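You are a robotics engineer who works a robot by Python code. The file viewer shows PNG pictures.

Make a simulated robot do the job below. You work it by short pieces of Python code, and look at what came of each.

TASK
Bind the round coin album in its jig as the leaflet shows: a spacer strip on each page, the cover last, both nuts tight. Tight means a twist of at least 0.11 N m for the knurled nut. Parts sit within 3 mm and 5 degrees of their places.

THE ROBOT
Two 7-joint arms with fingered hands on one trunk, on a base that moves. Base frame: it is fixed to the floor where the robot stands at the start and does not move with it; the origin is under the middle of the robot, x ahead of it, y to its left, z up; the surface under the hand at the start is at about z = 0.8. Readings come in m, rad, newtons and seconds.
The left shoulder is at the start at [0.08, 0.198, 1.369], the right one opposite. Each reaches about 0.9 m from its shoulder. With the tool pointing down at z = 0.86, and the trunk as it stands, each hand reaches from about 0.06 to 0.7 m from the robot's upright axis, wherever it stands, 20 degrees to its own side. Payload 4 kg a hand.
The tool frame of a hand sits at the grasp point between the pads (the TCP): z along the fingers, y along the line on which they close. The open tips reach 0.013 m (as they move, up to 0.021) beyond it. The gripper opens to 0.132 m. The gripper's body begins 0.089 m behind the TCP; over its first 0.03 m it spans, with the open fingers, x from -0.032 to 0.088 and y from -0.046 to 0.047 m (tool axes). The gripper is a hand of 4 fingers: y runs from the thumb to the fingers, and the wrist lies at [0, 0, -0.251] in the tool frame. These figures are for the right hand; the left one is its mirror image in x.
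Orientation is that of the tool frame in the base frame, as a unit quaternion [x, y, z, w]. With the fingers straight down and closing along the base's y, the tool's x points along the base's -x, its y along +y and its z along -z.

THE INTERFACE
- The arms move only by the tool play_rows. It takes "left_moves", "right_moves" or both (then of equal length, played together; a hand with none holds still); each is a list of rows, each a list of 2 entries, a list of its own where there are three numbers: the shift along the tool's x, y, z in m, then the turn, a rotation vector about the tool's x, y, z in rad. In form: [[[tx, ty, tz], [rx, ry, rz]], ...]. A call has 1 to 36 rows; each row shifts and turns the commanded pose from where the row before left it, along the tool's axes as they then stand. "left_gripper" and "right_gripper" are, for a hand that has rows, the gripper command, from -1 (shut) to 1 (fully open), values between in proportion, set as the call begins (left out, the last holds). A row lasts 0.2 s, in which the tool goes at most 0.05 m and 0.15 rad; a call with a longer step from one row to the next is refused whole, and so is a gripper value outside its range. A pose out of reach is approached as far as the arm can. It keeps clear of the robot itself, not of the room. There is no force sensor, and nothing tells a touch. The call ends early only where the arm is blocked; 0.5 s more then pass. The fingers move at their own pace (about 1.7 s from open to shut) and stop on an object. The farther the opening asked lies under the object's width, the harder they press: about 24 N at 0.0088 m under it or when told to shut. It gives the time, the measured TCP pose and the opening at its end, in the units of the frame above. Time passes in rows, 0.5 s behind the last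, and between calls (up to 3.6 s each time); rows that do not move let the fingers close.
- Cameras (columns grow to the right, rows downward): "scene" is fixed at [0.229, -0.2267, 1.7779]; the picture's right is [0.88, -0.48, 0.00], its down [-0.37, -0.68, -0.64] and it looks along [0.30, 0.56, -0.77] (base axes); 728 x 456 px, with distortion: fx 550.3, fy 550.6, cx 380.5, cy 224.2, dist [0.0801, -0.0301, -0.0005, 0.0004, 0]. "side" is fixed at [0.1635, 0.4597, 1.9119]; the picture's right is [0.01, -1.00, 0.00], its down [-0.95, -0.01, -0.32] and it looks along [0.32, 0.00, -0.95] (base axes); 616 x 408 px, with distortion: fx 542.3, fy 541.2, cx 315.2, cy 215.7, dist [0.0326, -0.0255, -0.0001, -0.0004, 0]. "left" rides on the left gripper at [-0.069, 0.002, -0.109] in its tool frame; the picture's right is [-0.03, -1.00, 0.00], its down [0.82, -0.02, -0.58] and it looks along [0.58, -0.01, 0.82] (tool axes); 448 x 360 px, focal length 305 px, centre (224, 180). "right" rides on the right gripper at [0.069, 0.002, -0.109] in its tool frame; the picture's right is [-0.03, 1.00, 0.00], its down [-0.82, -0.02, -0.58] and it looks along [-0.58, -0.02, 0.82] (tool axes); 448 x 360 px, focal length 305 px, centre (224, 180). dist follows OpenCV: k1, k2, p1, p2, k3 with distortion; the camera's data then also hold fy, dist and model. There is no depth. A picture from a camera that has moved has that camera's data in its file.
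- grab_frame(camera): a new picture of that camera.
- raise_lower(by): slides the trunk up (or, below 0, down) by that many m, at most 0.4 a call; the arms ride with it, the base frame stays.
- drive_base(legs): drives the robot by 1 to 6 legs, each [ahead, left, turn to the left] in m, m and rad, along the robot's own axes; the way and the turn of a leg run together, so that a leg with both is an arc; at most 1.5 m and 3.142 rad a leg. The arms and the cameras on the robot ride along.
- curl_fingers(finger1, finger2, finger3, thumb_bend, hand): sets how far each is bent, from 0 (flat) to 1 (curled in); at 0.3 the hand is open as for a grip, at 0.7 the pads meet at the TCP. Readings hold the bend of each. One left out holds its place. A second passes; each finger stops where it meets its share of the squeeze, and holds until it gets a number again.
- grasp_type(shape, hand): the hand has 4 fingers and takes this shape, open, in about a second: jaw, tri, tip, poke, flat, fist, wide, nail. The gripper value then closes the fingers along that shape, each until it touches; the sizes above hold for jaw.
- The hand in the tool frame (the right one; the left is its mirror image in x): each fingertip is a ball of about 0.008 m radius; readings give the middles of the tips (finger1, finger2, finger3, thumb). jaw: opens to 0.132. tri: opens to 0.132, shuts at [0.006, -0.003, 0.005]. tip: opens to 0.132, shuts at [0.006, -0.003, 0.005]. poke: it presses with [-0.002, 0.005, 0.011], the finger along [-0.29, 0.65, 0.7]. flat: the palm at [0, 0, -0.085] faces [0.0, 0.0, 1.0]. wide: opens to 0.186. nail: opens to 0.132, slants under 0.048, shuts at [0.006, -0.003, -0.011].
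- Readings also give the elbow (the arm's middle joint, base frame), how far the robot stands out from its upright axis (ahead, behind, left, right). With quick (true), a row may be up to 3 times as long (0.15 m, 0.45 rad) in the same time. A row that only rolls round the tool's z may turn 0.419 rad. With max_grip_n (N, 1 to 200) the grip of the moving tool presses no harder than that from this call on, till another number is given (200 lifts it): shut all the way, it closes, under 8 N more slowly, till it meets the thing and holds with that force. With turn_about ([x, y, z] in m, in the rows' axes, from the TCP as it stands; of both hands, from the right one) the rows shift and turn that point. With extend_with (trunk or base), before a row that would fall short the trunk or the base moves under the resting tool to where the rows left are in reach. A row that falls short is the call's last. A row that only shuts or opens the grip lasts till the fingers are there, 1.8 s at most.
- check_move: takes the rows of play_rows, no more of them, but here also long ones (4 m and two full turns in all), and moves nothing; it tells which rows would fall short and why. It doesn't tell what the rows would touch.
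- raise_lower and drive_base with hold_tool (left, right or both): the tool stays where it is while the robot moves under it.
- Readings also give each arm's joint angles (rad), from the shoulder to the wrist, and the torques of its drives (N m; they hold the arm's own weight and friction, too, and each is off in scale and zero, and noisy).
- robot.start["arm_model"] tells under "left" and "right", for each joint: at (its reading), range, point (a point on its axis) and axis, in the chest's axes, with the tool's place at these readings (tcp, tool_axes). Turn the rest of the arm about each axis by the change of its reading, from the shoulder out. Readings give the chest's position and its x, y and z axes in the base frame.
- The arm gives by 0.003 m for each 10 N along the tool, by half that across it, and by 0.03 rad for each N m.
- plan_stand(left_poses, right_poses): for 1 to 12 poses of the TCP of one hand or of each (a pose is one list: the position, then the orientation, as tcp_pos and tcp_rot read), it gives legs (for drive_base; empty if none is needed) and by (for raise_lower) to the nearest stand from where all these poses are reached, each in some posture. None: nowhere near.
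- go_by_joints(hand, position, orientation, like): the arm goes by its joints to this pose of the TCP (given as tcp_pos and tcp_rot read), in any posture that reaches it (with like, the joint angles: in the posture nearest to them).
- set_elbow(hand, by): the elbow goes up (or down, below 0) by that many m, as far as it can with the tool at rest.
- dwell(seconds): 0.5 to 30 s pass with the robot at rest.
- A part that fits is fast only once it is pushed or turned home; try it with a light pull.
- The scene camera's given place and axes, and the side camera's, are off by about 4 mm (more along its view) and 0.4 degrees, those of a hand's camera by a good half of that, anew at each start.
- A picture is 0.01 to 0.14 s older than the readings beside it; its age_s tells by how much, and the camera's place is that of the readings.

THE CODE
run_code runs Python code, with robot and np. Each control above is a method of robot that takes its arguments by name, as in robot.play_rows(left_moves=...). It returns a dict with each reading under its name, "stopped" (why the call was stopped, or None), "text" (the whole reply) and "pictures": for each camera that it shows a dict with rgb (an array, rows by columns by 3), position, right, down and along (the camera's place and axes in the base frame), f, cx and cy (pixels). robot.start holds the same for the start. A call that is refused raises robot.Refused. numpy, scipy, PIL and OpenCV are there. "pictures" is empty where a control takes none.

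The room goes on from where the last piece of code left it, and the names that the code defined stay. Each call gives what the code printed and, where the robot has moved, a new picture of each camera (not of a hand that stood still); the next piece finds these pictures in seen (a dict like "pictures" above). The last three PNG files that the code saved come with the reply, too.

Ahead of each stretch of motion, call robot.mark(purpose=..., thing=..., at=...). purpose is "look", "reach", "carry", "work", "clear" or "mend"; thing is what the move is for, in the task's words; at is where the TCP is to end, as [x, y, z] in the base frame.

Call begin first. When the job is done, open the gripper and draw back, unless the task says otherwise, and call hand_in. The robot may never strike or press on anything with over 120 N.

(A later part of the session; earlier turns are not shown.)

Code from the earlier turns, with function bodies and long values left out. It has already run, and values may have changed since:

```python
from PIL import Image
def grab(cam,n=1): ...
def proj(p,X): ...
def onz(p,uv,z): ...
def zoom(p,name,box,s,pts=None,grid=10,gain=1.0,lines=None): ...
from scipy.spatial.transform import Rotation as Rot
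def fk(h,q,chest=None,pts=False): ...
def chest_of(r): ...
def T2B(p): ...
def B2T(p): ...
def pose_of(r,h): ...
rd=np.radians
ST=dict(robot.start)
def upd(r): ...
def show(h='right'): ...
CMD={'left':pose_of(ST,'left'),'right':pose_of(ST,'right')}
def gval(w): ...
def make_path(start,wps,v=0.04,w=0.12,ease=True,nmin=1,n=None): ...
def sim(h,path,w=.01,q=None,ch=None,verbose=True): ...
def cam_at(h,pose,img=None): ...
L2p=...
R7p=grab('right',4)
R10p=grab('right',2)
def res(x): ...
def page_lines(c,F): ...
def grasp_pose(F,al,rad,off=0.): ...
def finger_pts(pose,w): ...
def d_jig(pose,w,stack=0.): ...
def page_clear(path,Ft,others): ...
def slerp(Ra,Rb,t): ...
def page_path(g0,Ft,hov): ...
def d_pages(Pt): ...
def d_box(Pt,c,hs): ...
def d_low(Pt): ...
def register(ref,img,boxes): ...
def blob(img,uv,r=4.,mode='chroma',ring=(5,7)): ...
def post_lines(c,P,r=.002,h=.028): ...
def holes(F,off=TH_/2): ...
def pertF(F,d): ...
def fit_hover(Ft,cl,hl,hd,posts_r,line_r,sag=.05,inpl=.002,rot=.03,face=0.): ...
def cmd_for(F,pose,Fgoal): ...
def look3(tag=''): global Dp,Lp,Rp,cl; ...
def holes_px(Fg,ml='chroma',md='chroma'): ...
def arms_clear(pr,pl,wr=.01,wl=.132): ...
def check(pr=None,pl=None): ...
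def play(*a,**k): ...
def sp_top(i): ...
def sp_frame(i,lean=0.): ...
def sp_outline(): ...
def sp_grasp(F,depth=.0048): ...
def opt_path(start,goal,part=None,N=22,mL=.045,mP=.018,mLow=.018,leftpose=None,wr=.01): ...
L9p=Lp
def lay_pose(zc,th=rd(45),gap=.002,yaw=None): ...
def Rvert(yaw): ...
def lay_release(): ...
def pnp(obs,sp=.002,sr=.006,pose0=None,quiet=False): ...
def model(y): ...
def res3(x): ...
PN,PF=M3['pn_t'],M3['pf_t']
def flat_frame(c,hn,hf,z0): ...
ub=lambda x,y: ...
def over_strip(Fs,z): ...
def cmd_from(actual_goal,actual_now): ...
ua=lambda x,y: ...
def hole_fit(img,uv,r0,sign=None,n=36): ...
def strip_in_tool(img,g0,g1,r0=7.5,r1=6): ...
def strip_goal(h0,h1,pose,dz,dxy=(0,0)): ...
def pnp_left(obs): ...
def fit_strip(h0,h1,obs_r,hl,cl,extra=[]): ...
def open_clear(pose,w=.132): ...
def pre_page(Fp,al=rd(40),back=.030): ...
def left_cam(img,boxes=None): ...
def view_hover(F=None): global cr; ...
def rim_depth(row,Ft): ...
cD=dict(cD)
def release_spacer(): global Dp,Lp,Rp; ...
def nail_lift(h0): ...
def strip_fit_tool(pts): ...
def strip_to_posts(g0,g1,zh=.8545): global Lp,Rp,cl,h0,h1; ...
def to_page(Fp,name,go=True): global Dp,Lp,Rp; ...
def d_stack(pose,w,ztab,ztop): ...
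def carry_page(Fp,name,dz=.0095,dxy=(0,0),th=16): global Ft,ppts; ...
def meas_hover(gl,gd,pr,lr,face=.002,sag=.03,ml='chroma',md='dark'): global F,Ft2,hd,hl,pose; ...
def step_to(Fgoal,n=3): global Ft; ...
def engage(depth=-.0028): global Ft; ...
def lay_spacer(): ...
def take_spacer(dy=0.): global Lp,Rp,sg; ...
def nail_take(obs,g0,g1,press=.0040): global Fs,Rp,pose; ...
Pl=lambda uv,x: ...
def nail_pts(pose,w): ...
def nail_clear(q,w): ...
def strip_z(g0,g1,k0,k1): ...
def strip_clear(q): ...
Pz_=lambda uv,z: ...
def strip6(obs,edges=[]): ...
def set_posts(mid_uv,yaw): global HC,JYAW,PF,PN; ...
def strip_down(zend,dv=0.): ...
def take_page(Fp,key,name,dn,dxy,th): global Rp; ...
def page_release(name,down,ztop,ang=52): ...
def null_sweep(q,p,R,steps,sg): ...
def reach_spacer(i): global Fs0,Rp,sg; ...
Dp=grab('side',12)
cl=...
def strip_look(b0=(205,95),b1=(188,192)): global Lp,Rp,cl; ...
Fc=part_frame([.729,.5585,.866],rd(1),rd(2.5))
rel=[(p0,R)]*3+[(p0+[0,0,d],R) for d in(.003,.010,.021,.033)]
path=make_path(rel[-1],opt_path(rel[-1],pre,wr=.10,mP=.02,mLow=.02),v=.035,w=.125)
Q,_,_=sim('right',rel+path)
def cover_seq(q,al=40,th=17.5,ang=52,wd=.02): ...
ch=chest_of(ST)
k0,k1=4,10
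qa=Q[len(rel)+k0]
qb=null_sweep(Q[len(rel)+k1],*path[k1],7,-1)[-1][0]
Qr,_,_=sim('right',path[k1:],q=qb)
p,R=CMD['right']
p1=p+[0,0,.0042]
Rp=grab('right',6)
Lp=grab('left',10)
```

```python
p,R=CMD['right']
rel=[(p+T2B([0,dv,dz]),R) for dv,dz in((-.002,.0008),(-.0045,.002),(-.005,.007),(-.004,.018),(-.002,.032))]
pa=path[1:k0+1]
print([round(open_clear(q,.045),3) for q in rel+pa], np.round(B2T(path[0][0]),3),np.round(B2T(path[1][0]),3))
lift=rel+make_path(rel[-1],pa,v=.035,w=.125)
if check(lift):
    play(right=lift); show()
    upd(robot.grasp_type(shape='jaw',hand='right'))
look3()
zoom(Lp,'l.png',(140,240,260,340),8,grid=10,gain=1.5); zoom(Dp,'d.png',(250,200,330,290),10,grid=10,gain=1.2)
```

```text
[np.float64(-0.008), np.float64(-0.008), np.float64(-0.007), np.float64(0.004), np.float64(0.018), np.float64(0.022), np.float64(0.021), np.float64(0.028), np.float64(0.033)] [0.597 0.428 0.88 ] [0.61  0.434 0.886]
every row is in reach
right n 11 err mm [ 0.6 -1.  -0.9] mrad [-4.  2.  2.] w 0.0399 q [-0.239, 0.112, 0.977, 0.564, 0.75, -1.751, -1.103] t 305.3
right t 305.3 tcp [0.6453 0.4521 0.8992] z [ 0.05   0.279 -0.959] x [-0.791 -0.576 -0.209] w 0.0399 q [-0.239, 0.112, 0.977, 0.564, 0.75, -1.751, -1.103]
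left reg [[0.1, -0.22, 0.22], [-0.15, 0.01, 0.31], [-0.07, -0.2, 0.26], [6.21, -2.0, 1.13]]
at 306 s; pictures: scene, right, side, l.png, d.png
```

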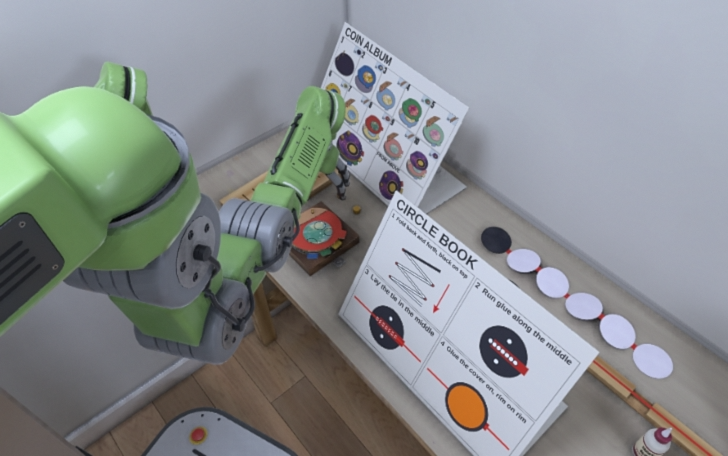

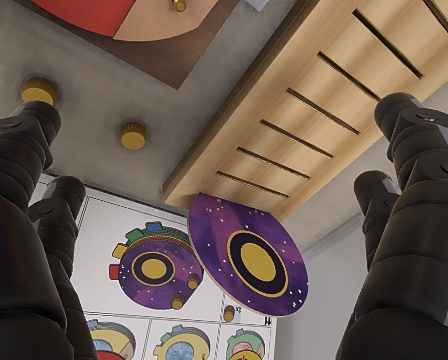

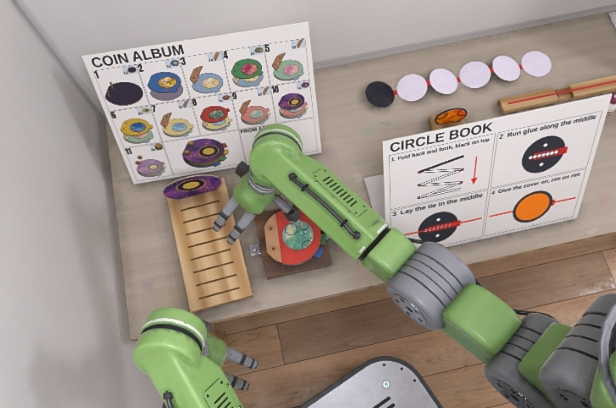

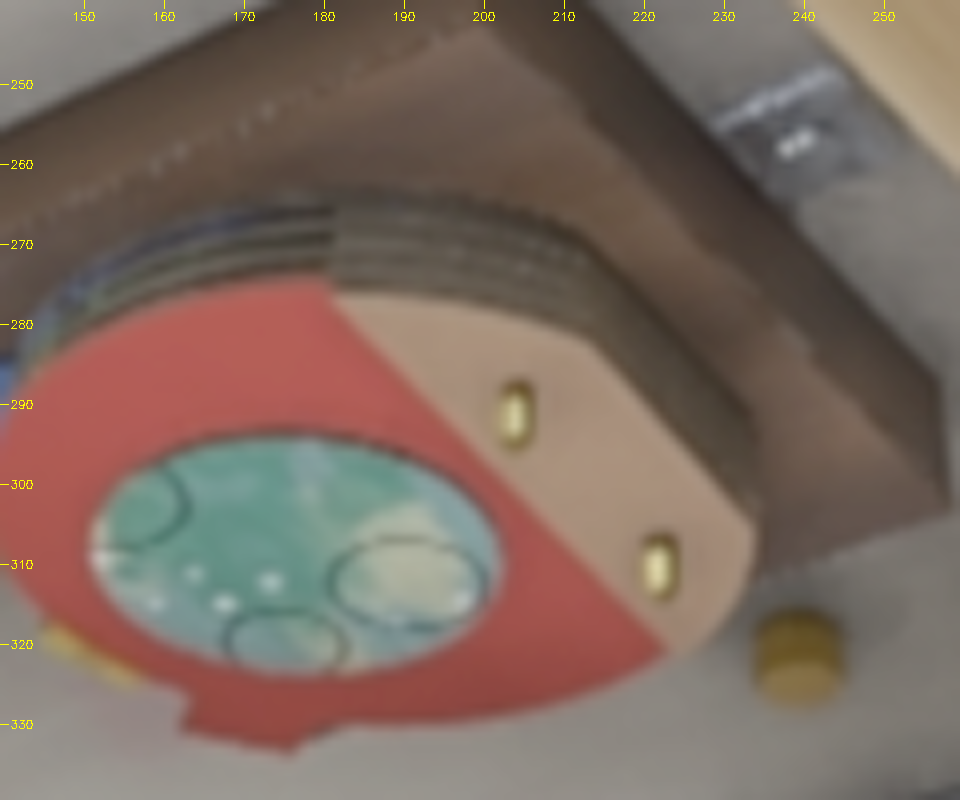

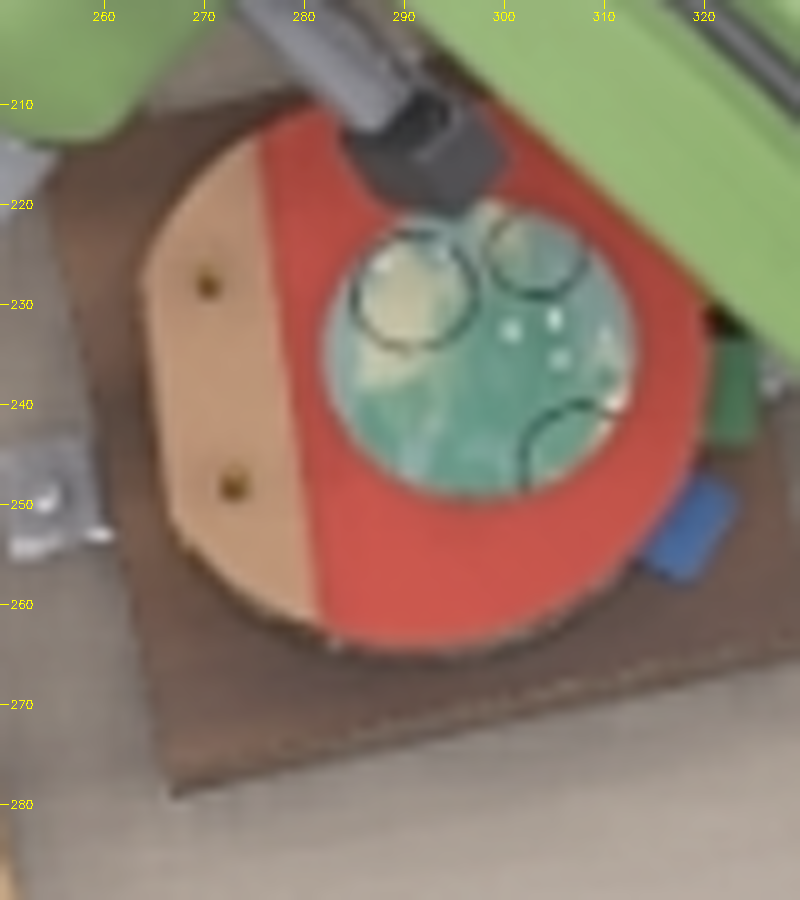

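```python
zoom(L9p,'a.png',(100,230,270,345),6,grid=10,gain=1.6)
S0=robot.start['pictures']; zoom(S0['side'],'b.png',(245,195,340,290),9,grid=10,gain=1.5); zoom(S0['scene'],'c.png',(270,195,370,285),9,grid=10,gain=1.5)
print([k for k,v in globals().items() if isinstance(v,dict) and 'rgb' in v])
for uv in((204,294),(222,313)): print(B2T(onz(cl,uv,.8539)))
for uv in((203.9,288.7),(221.9,308)): print(B2T(onz(cl,uv,.8431)))
for g in((273,248.3),(270.5,228.2)):
    b=blob(Dp,g,r=2.5,mode='dark',ring=(3.2,4.5))[0]; print(b,B2T(onz(cD,b,.8485)))
```

```text
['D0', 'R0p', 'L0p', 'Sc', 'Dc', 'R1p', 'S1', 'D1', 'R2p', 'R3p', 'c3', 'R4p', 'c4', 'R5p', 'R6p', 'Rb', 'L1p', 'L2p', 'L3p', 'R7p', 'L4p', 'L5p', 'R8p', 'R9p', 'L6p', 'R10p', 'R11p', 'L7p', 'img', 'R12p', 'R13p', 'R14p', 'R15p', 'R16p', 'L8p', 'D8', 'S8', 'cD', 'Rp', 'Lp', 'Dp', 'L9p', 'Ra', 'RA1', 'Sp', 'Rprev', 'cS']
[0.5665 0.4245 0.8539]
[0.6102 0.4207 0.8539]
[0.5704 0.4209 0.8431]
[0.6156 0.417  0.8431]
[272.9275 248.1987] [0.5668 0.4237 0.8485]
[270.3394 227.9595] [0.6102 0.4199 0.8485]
at 306 s; pictures: a.png, b.png, c.png
```

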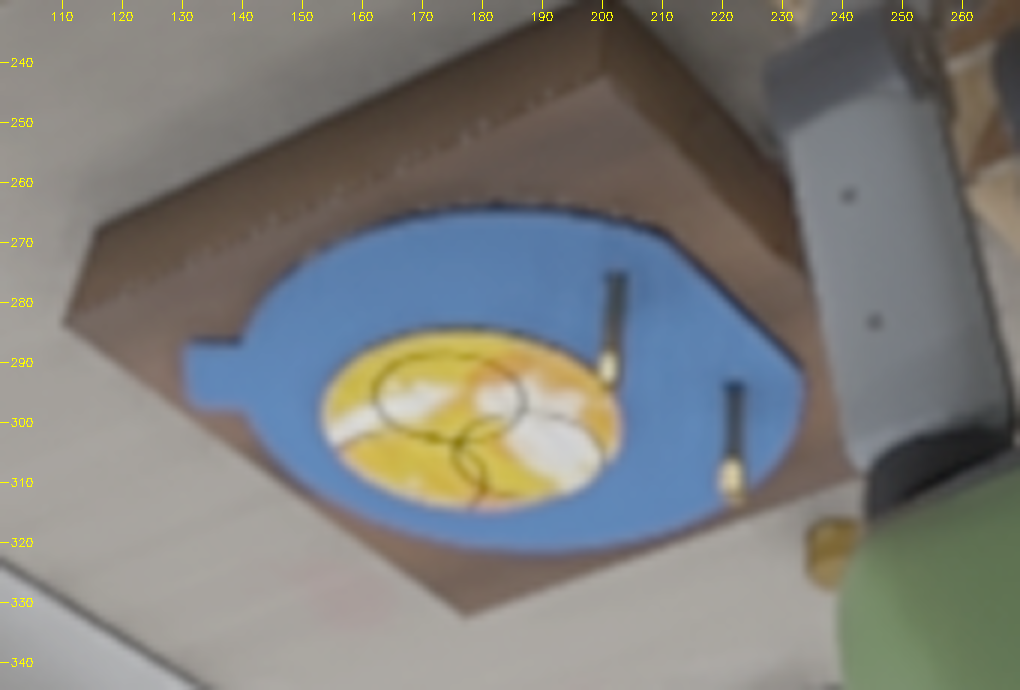

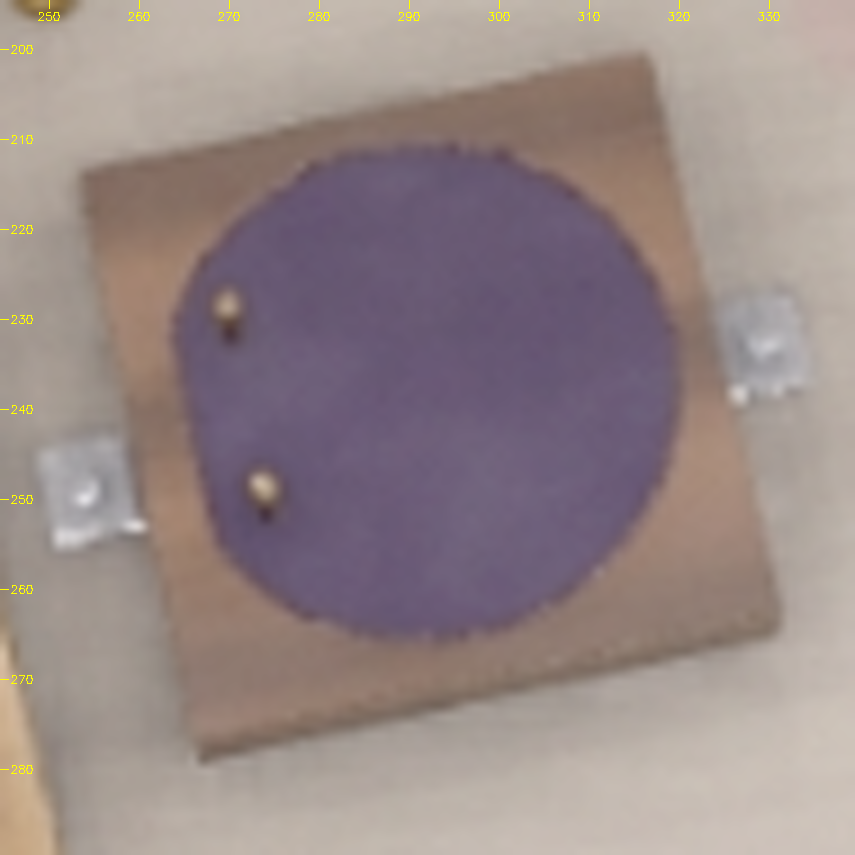

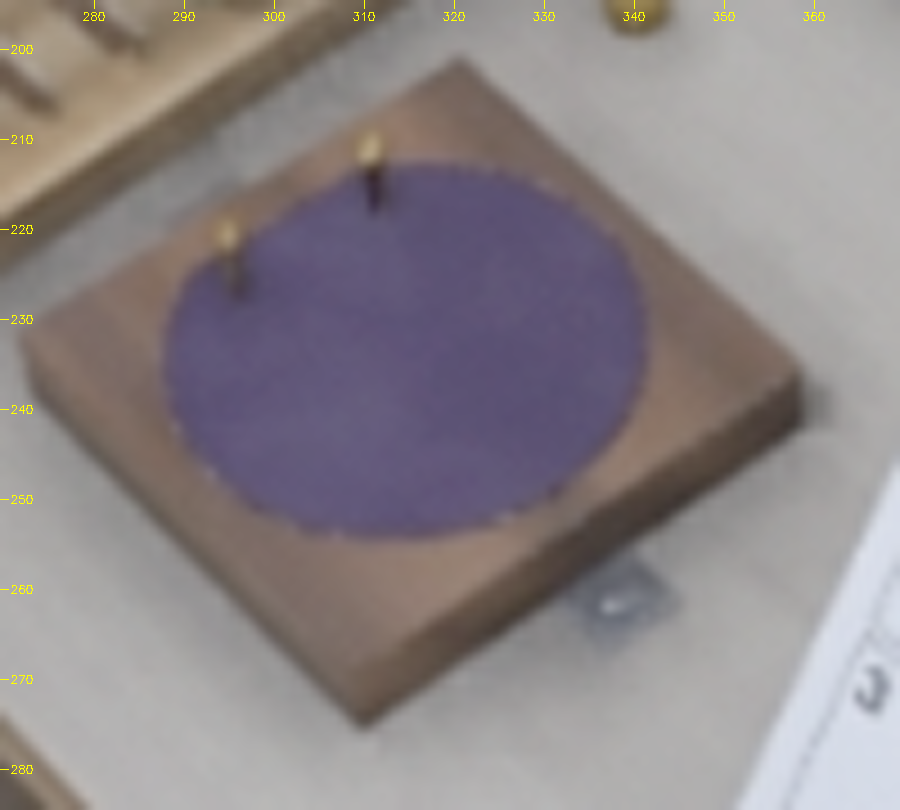

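```python
names=['R0p','R1p','R2p','R3p','R4p','R5p','R6p','R7p','R8p','R9p','R10p','R11p','L0p','L1p','L2p','L3p']
ims=[globals()[n]['rgb'] for n in names]
M=np.vstack([np.hstack(ims[i*4:i*4+4]) for i in range(4)]); Image.fromarray(M).save('m.png')
```

```text
at 306 s; pictures: m.png
```

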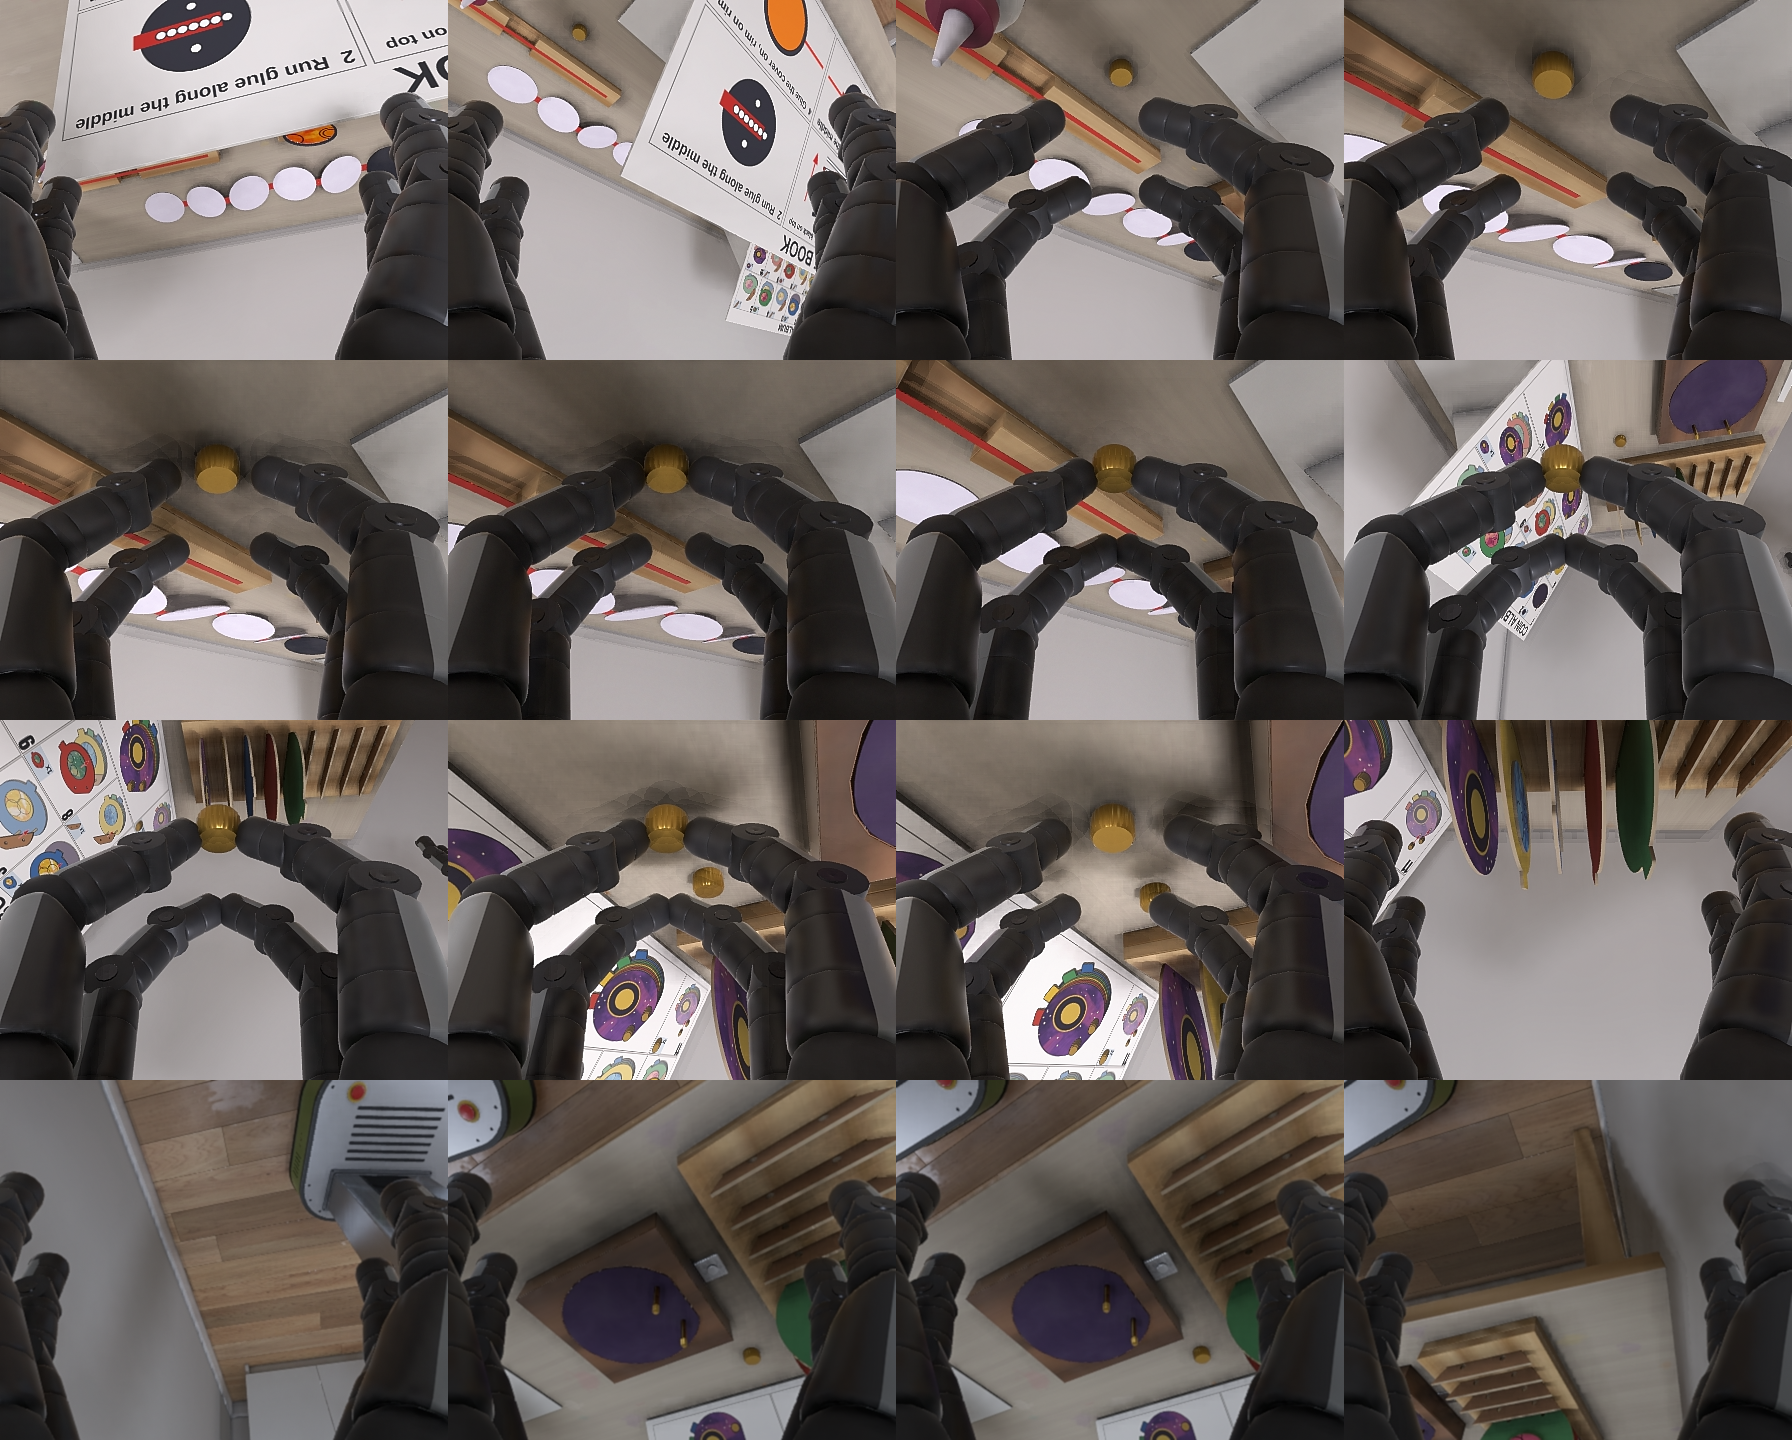

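```python
zoom(R10p,'a.png',(350,0,448,150),7,grid=0,gain=1.6); zoom(L2p,'b.png',(70,130,300,305),4.5,grid=0,gain=1.8); zoom(R7p,'c.png',(300,0,448,100),7,grid=0,gain=1.6)
```

```text
at 306 s; pictures: a.png, b.png, c.png
```

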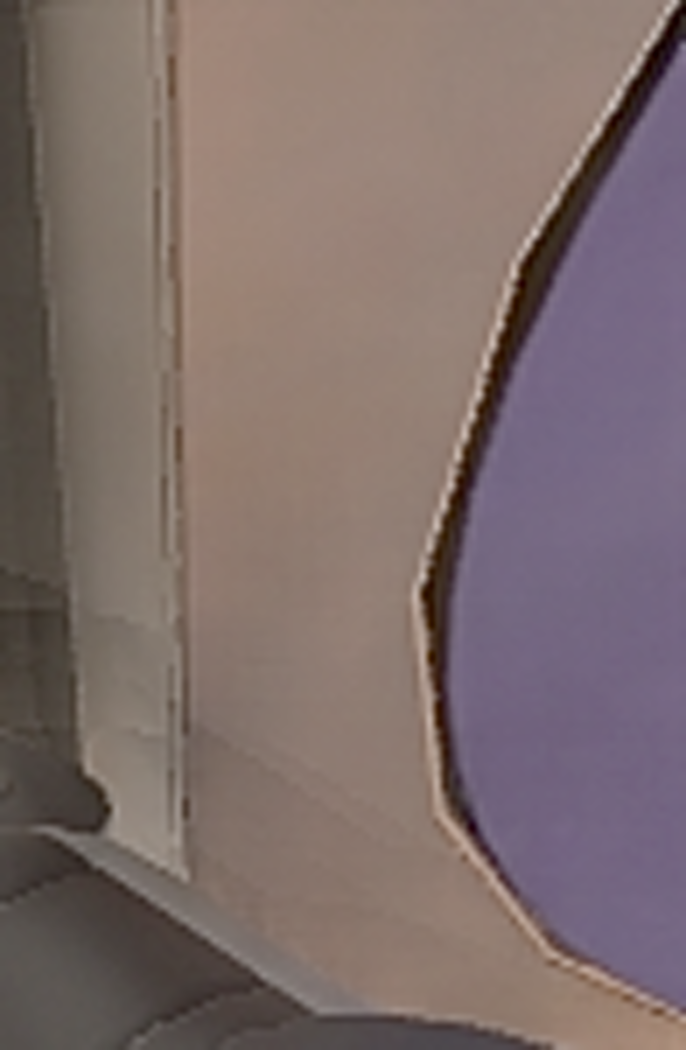

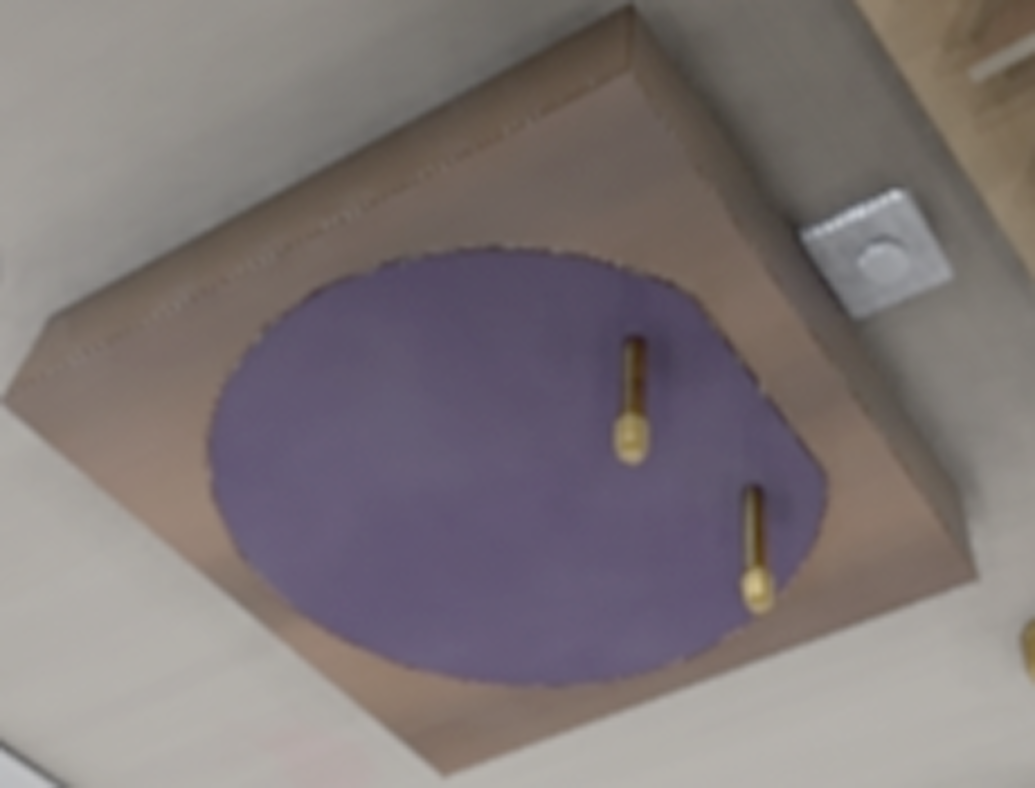

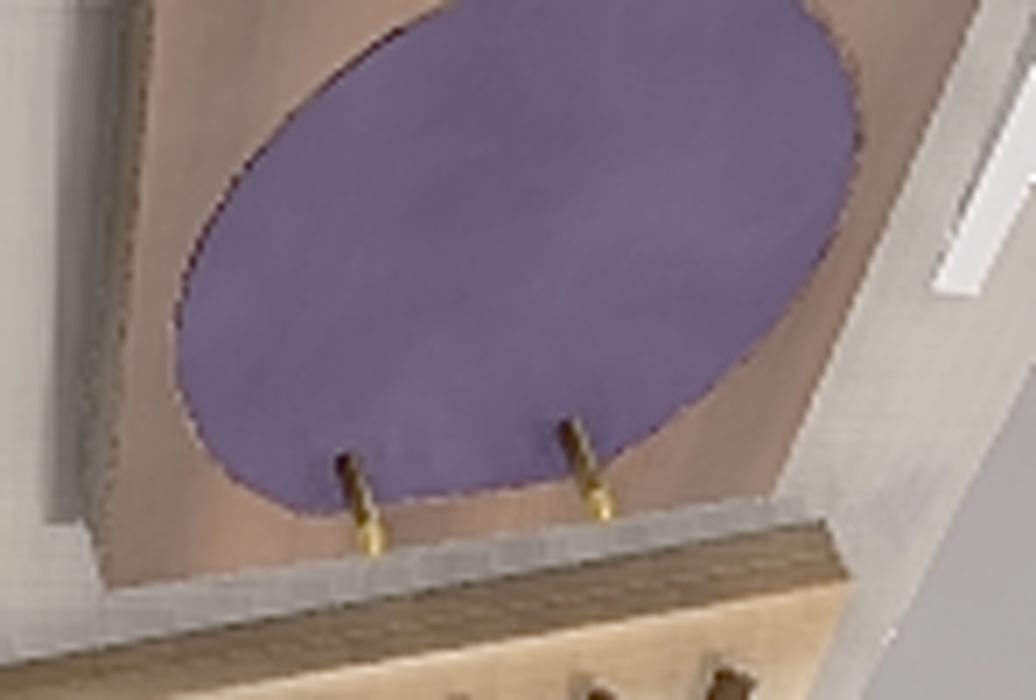

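```python
print('old',np.round(proj(cl,[PN,PF]),1))
set_posts((.5884,.4226),-.087); print('new',np.round(proj(cl,[PN,PF]),1))
# cover pose from the present right picture
c=cam_at('right',CMD['right']); zoom(Rp,'r0.png',(170,180,320,330),6,grid=10,gain=1.2,lines=page_lines(c,Fc))
robot.mark(purpose='reach',thing='cover',at=grasp_pose(Fc,rd(40),.0553)[0].tolist())
pb,Rb_=path[k1]
r=upd(robot.go_by_joints(hand='right',position=pb.tolist(),orientation=Rot.from_matrix(Rb_).as_quat().tolist(),like=qb.tolist()))
print(r['text'][:300]); show(); CMD['right']=(pb,Rb_) if not r['stopped'] else pose_of(ST,'right')
p,R=pose_of(ST,'right'); print(np.round(B2T(p-pb)*1e3,1),np.round(Rot.from_matrix(R@Rb_.T).as_rotvec()*1e3), ST['chest position'], ST['left_tcp_pos'])
```

```text
old [[203.1 293.8]
 [223.3 312.1]]
new [[204.1 294. ]
 [222.  313. ]]
time: 307.9
left_tcp_pos: [0.2234, 0.6437, 0.9586]
left_tcp_rot: [0.985, -0.175, -0.002, 0.0]
left_grip_width: 0.1321
left_shape: jaw
left_bend: [0.3, 0.3, 0.3, 0.3]
left_fingertips: [[-0.0185, 0.0743, 0.0058], [0.0183, 0.0739, 0.0044], [0.0181, -0.0744, 0.0056], [-0.0176, -0.0743, 0.006]]
left_join
right t 307.9 tcp [0.7059 0.4847 0.9302] z [ 0.013  0.561 -0.828] x [-0.238 -0.802 -0.548] w 0.1319 q [-0.105, 0.37, 0.691, 0.623, 1.044, -1.688, -1.951]
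[-0.3  1.6 -0.5] [-1.  1.  2.] [0.0137, 0.2831, 1.3471] [0.2234, 0.6437, 0.9586]
at 308 s; pictures: scene, right, side, r0.png
```

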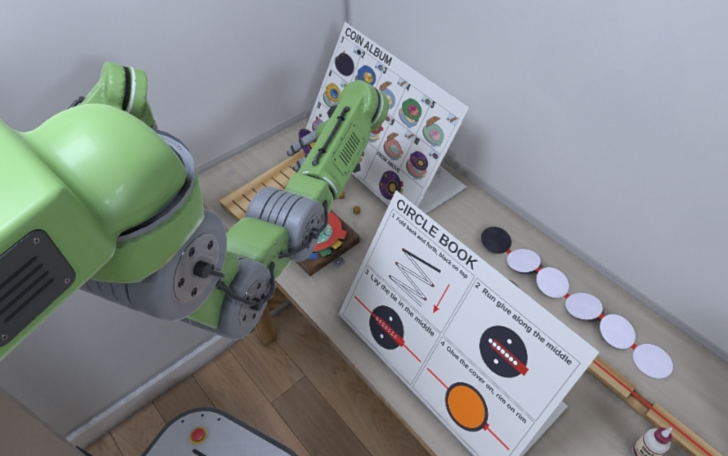

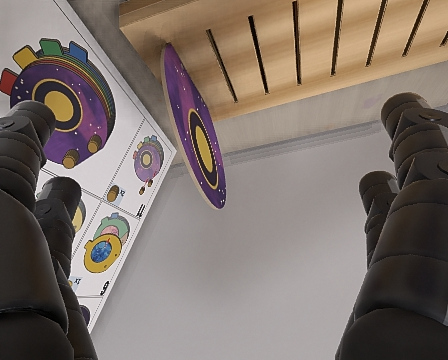

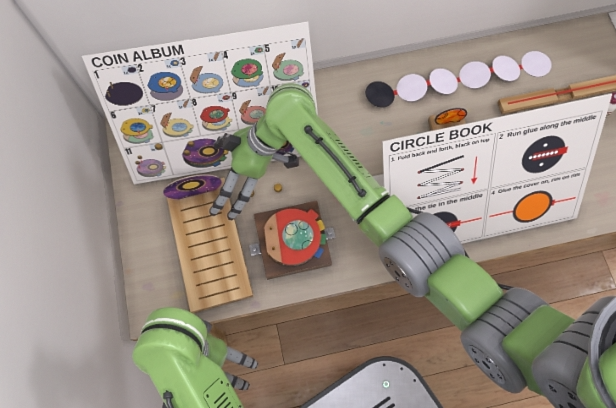

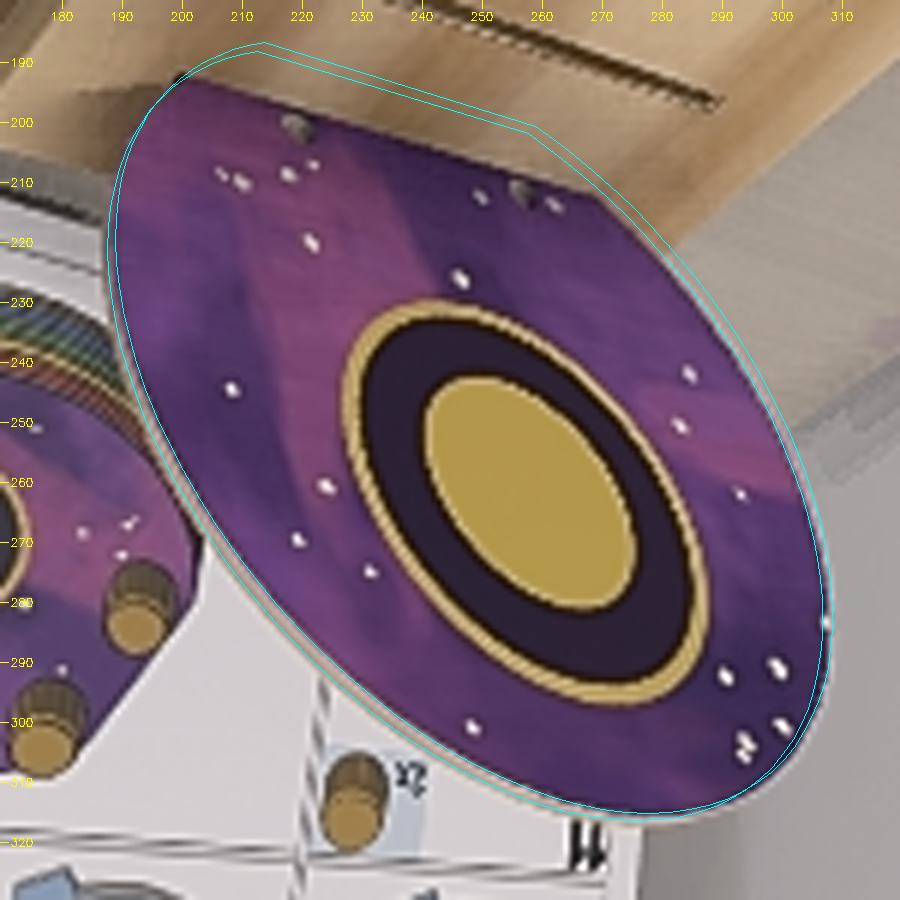

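```python
pa=make_path(CMD['right'],path[k1+1:],n=6)
print([round(open_clear(q,.10),3) for q in pa])
if check(pa):
    play(right=pa,rg=gval(.008),max_grip_n=30); show(); print(ST['chest position'])
    Rp=grab('right',6); Lp=grab('left',8); Dp=grab('side',8); c=cam_at('right',CMD['right'])
    zoom(Rp,'r.png',(130,0,300,230),4.5,grid=10,gain=1.2,lines=page_lines(c,Fc)); zoom(Lp,'l.png',(100,220,280,345),5,grid=10,gain=1.3)
    A=Rp['avg']
    for v in(5,40,70,90,135,155,168): print(v,np.round(A[v-1:v+2,208:230].mean((0,2))).astype(int))
```

```text
[np.float64(0.038), np.float64(0.042), np.float64(0.046), np.float64(0.05), np.float64(0.055), np.float64(0.054)]
every row is in reach
right n 6 err mm [-1.3  1.   0.6] mrad [ 1. -1. -2.] w 0.0408 q [-0.063, 0.527, 0.536, 0.578, 1.15, -1.651, -2.332] t 309.6
right t 309.6 tcp [0.7292 0.4938 0.9449] z [-0.013  0.644 -0.765] x [ 0.044 -0.764 -0.643] w 0.0408 q [-0.063, 0.527, 0.536, 0.578, 1.15, -1.651, -2.332]
[0.014, 0.2832, 1.3471]
5 [ 67  65  66  57  74  92  95  93  92  90 105 121 120 119 119 123 128 128 129 131 132 130]
40 [ 64  62  60  60  59  65  85 115 109 109 100 106 112 110 109 113 115 116 117 118 118 121]
70 [ 67  67  66  66  67  66  60  92 120 119 116 115 116 117 117 116 115 116 116 116 116 115]
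90 [148 148 147 147 149 151 152 153 133 109 106 105 111 130 159 155 152 152 152 152 153 153]
135 [144 144 145 145 146 147 147 147 147 147 146 142 141 140 143 147 153 153 153 154 154 154]
155 [142 142 142 142 142 142 143 144 143 143 141 147 154 154 153 149 146 145 146 147 147 146]
168 [142 142 142 142 143 143 143 143 144 143 143 142 146 148 147 147 144 142 143 144 144 145]
at 310 s; pictures: scene, right, side, r.png, l.png
```

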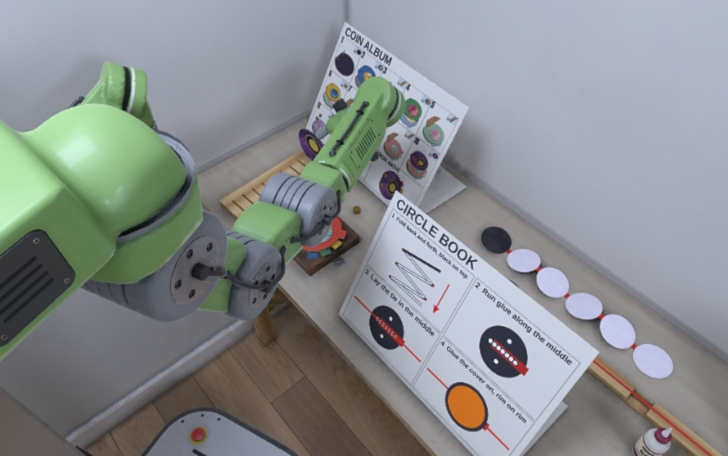

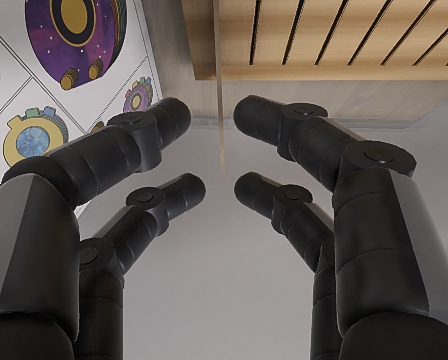

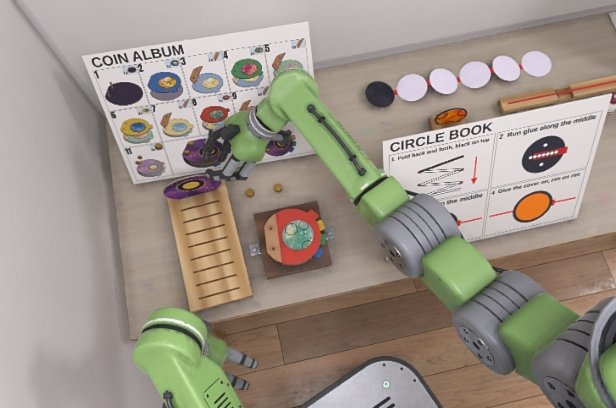

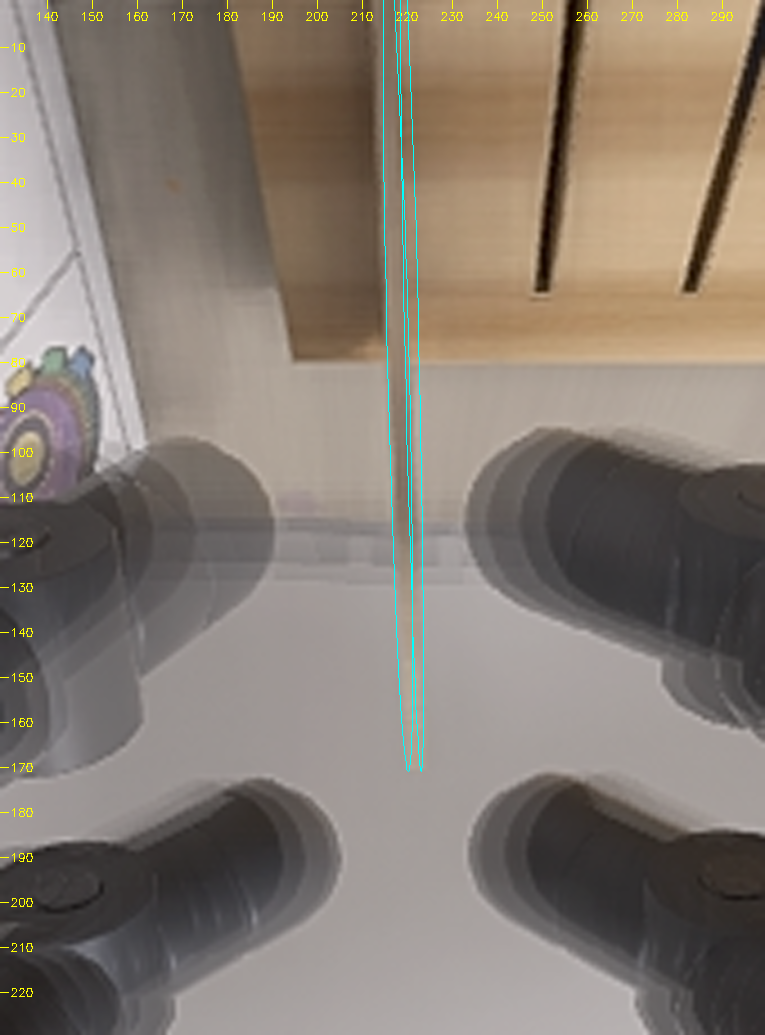

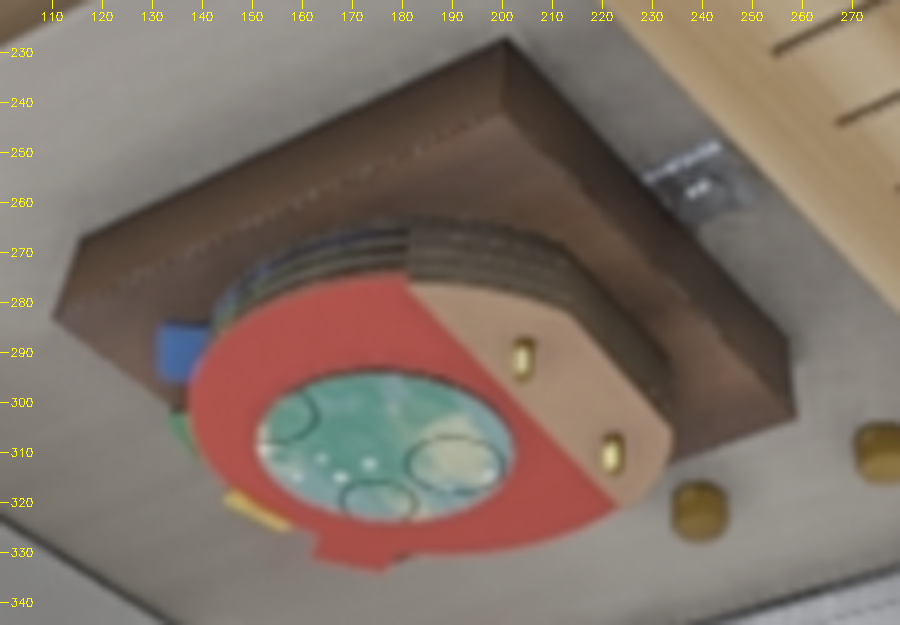

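```python
Lref,Dref=Lp,Dp
for g in((273,248.3),(270.5,228.2)):
    b=blob(Dp,g,r=2.5,mode='dark',ring=(3.2,4.5))[0]; print(b,B2T(onz(cD,b,.8485)))
take_page(Fc,'cover','cover',.0005,(-.001,0),17.5); print(ST['chest position'])
```

```text
[272.9287 248.2141] [0.5667 0.4237 0.8485]
[270.3077 228.0402] [0.61   0.42   0.8485]
right n 5 err mm [1.5 1.  0.2] mrad [-0.  1. -1.] w 0.0081 q [-0.11, 0.668, 0.353, 0.466, 1.087, -1.457, -2.466] t 311.5
right n 3 err mm [ 0.5 -1.1  1.4] mrad [-2. -4. -1.] w 0.0004 q [-0.11, 0.661, 0.36, 0.469, 1.089, -1.461, -2.463] t 313.5
short [ 0.     -8.93    0.0001 -0.1285  0.    ] min [ 0.045  8.948  0.013  0.169 -0.006]
right rows 23 ik err 0.0001 leaflet clr 0.045 q end [-0.08 -0.79  0.54  1.55  1.68 -0.38 -1.76] qmin [-0.11 -0.83  0.37  0.47  1.05 -1.6  -2.45] qmax [-0.06  0.66  0.92  1.56  1.68 -0.38 -1.52]
arm to arm 0.168 left q [-0.04 -0.97  1.64  1.22  2.23  2.4  -0.24]
23 0.0004
every row is in reach
right n 23 err mm [-0.3 -1.   0.7] mrad [-2.  1.  3.] w 0.0004 q [-0.07, -0.759, 0.51, 1.545, 1.709, -0.398, -1.791] t 319.1
right t 319.1 tcp [0.5439 0.3453 0.89  ] z [ 0.697  0.674 -0.245] x [-0.716  0.675 -0.181] w 0.0004 q [-0.07, -0.759, 0.51, 1.545, 1.709, -0.398, -1.791]
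left reg [[1.03, -0.52, 0.24], [0.26, -0.07, 0.33], [0.39, -0.34, 0.66], [1.16, -0.23, 1.07]]
pred left [[203.8, 301.9], [222.2, 320.3]] side [[271.9, 246.7], [269.3, 226.3]] posts r [[200.3, 21.5], [207.3, 70.1]]
10 [162 159 154 152 149 156  88  98 100 100  98  88 175 187 183 185 106 154 158 145 144]
70 [ 88 152  81 109 128 118 113 121 111 114 114 114 115 121 119  74  71  84  69 133  64]
205 [ 57  48  49  49  49  49  50  51  57  68  86  88  73  78 106 113 106 107 108 144 190]
[0.0116, 0.2823, 1.3619]
at 319 s; pictures: scene, right, side, r.png, l.png, d.png
```

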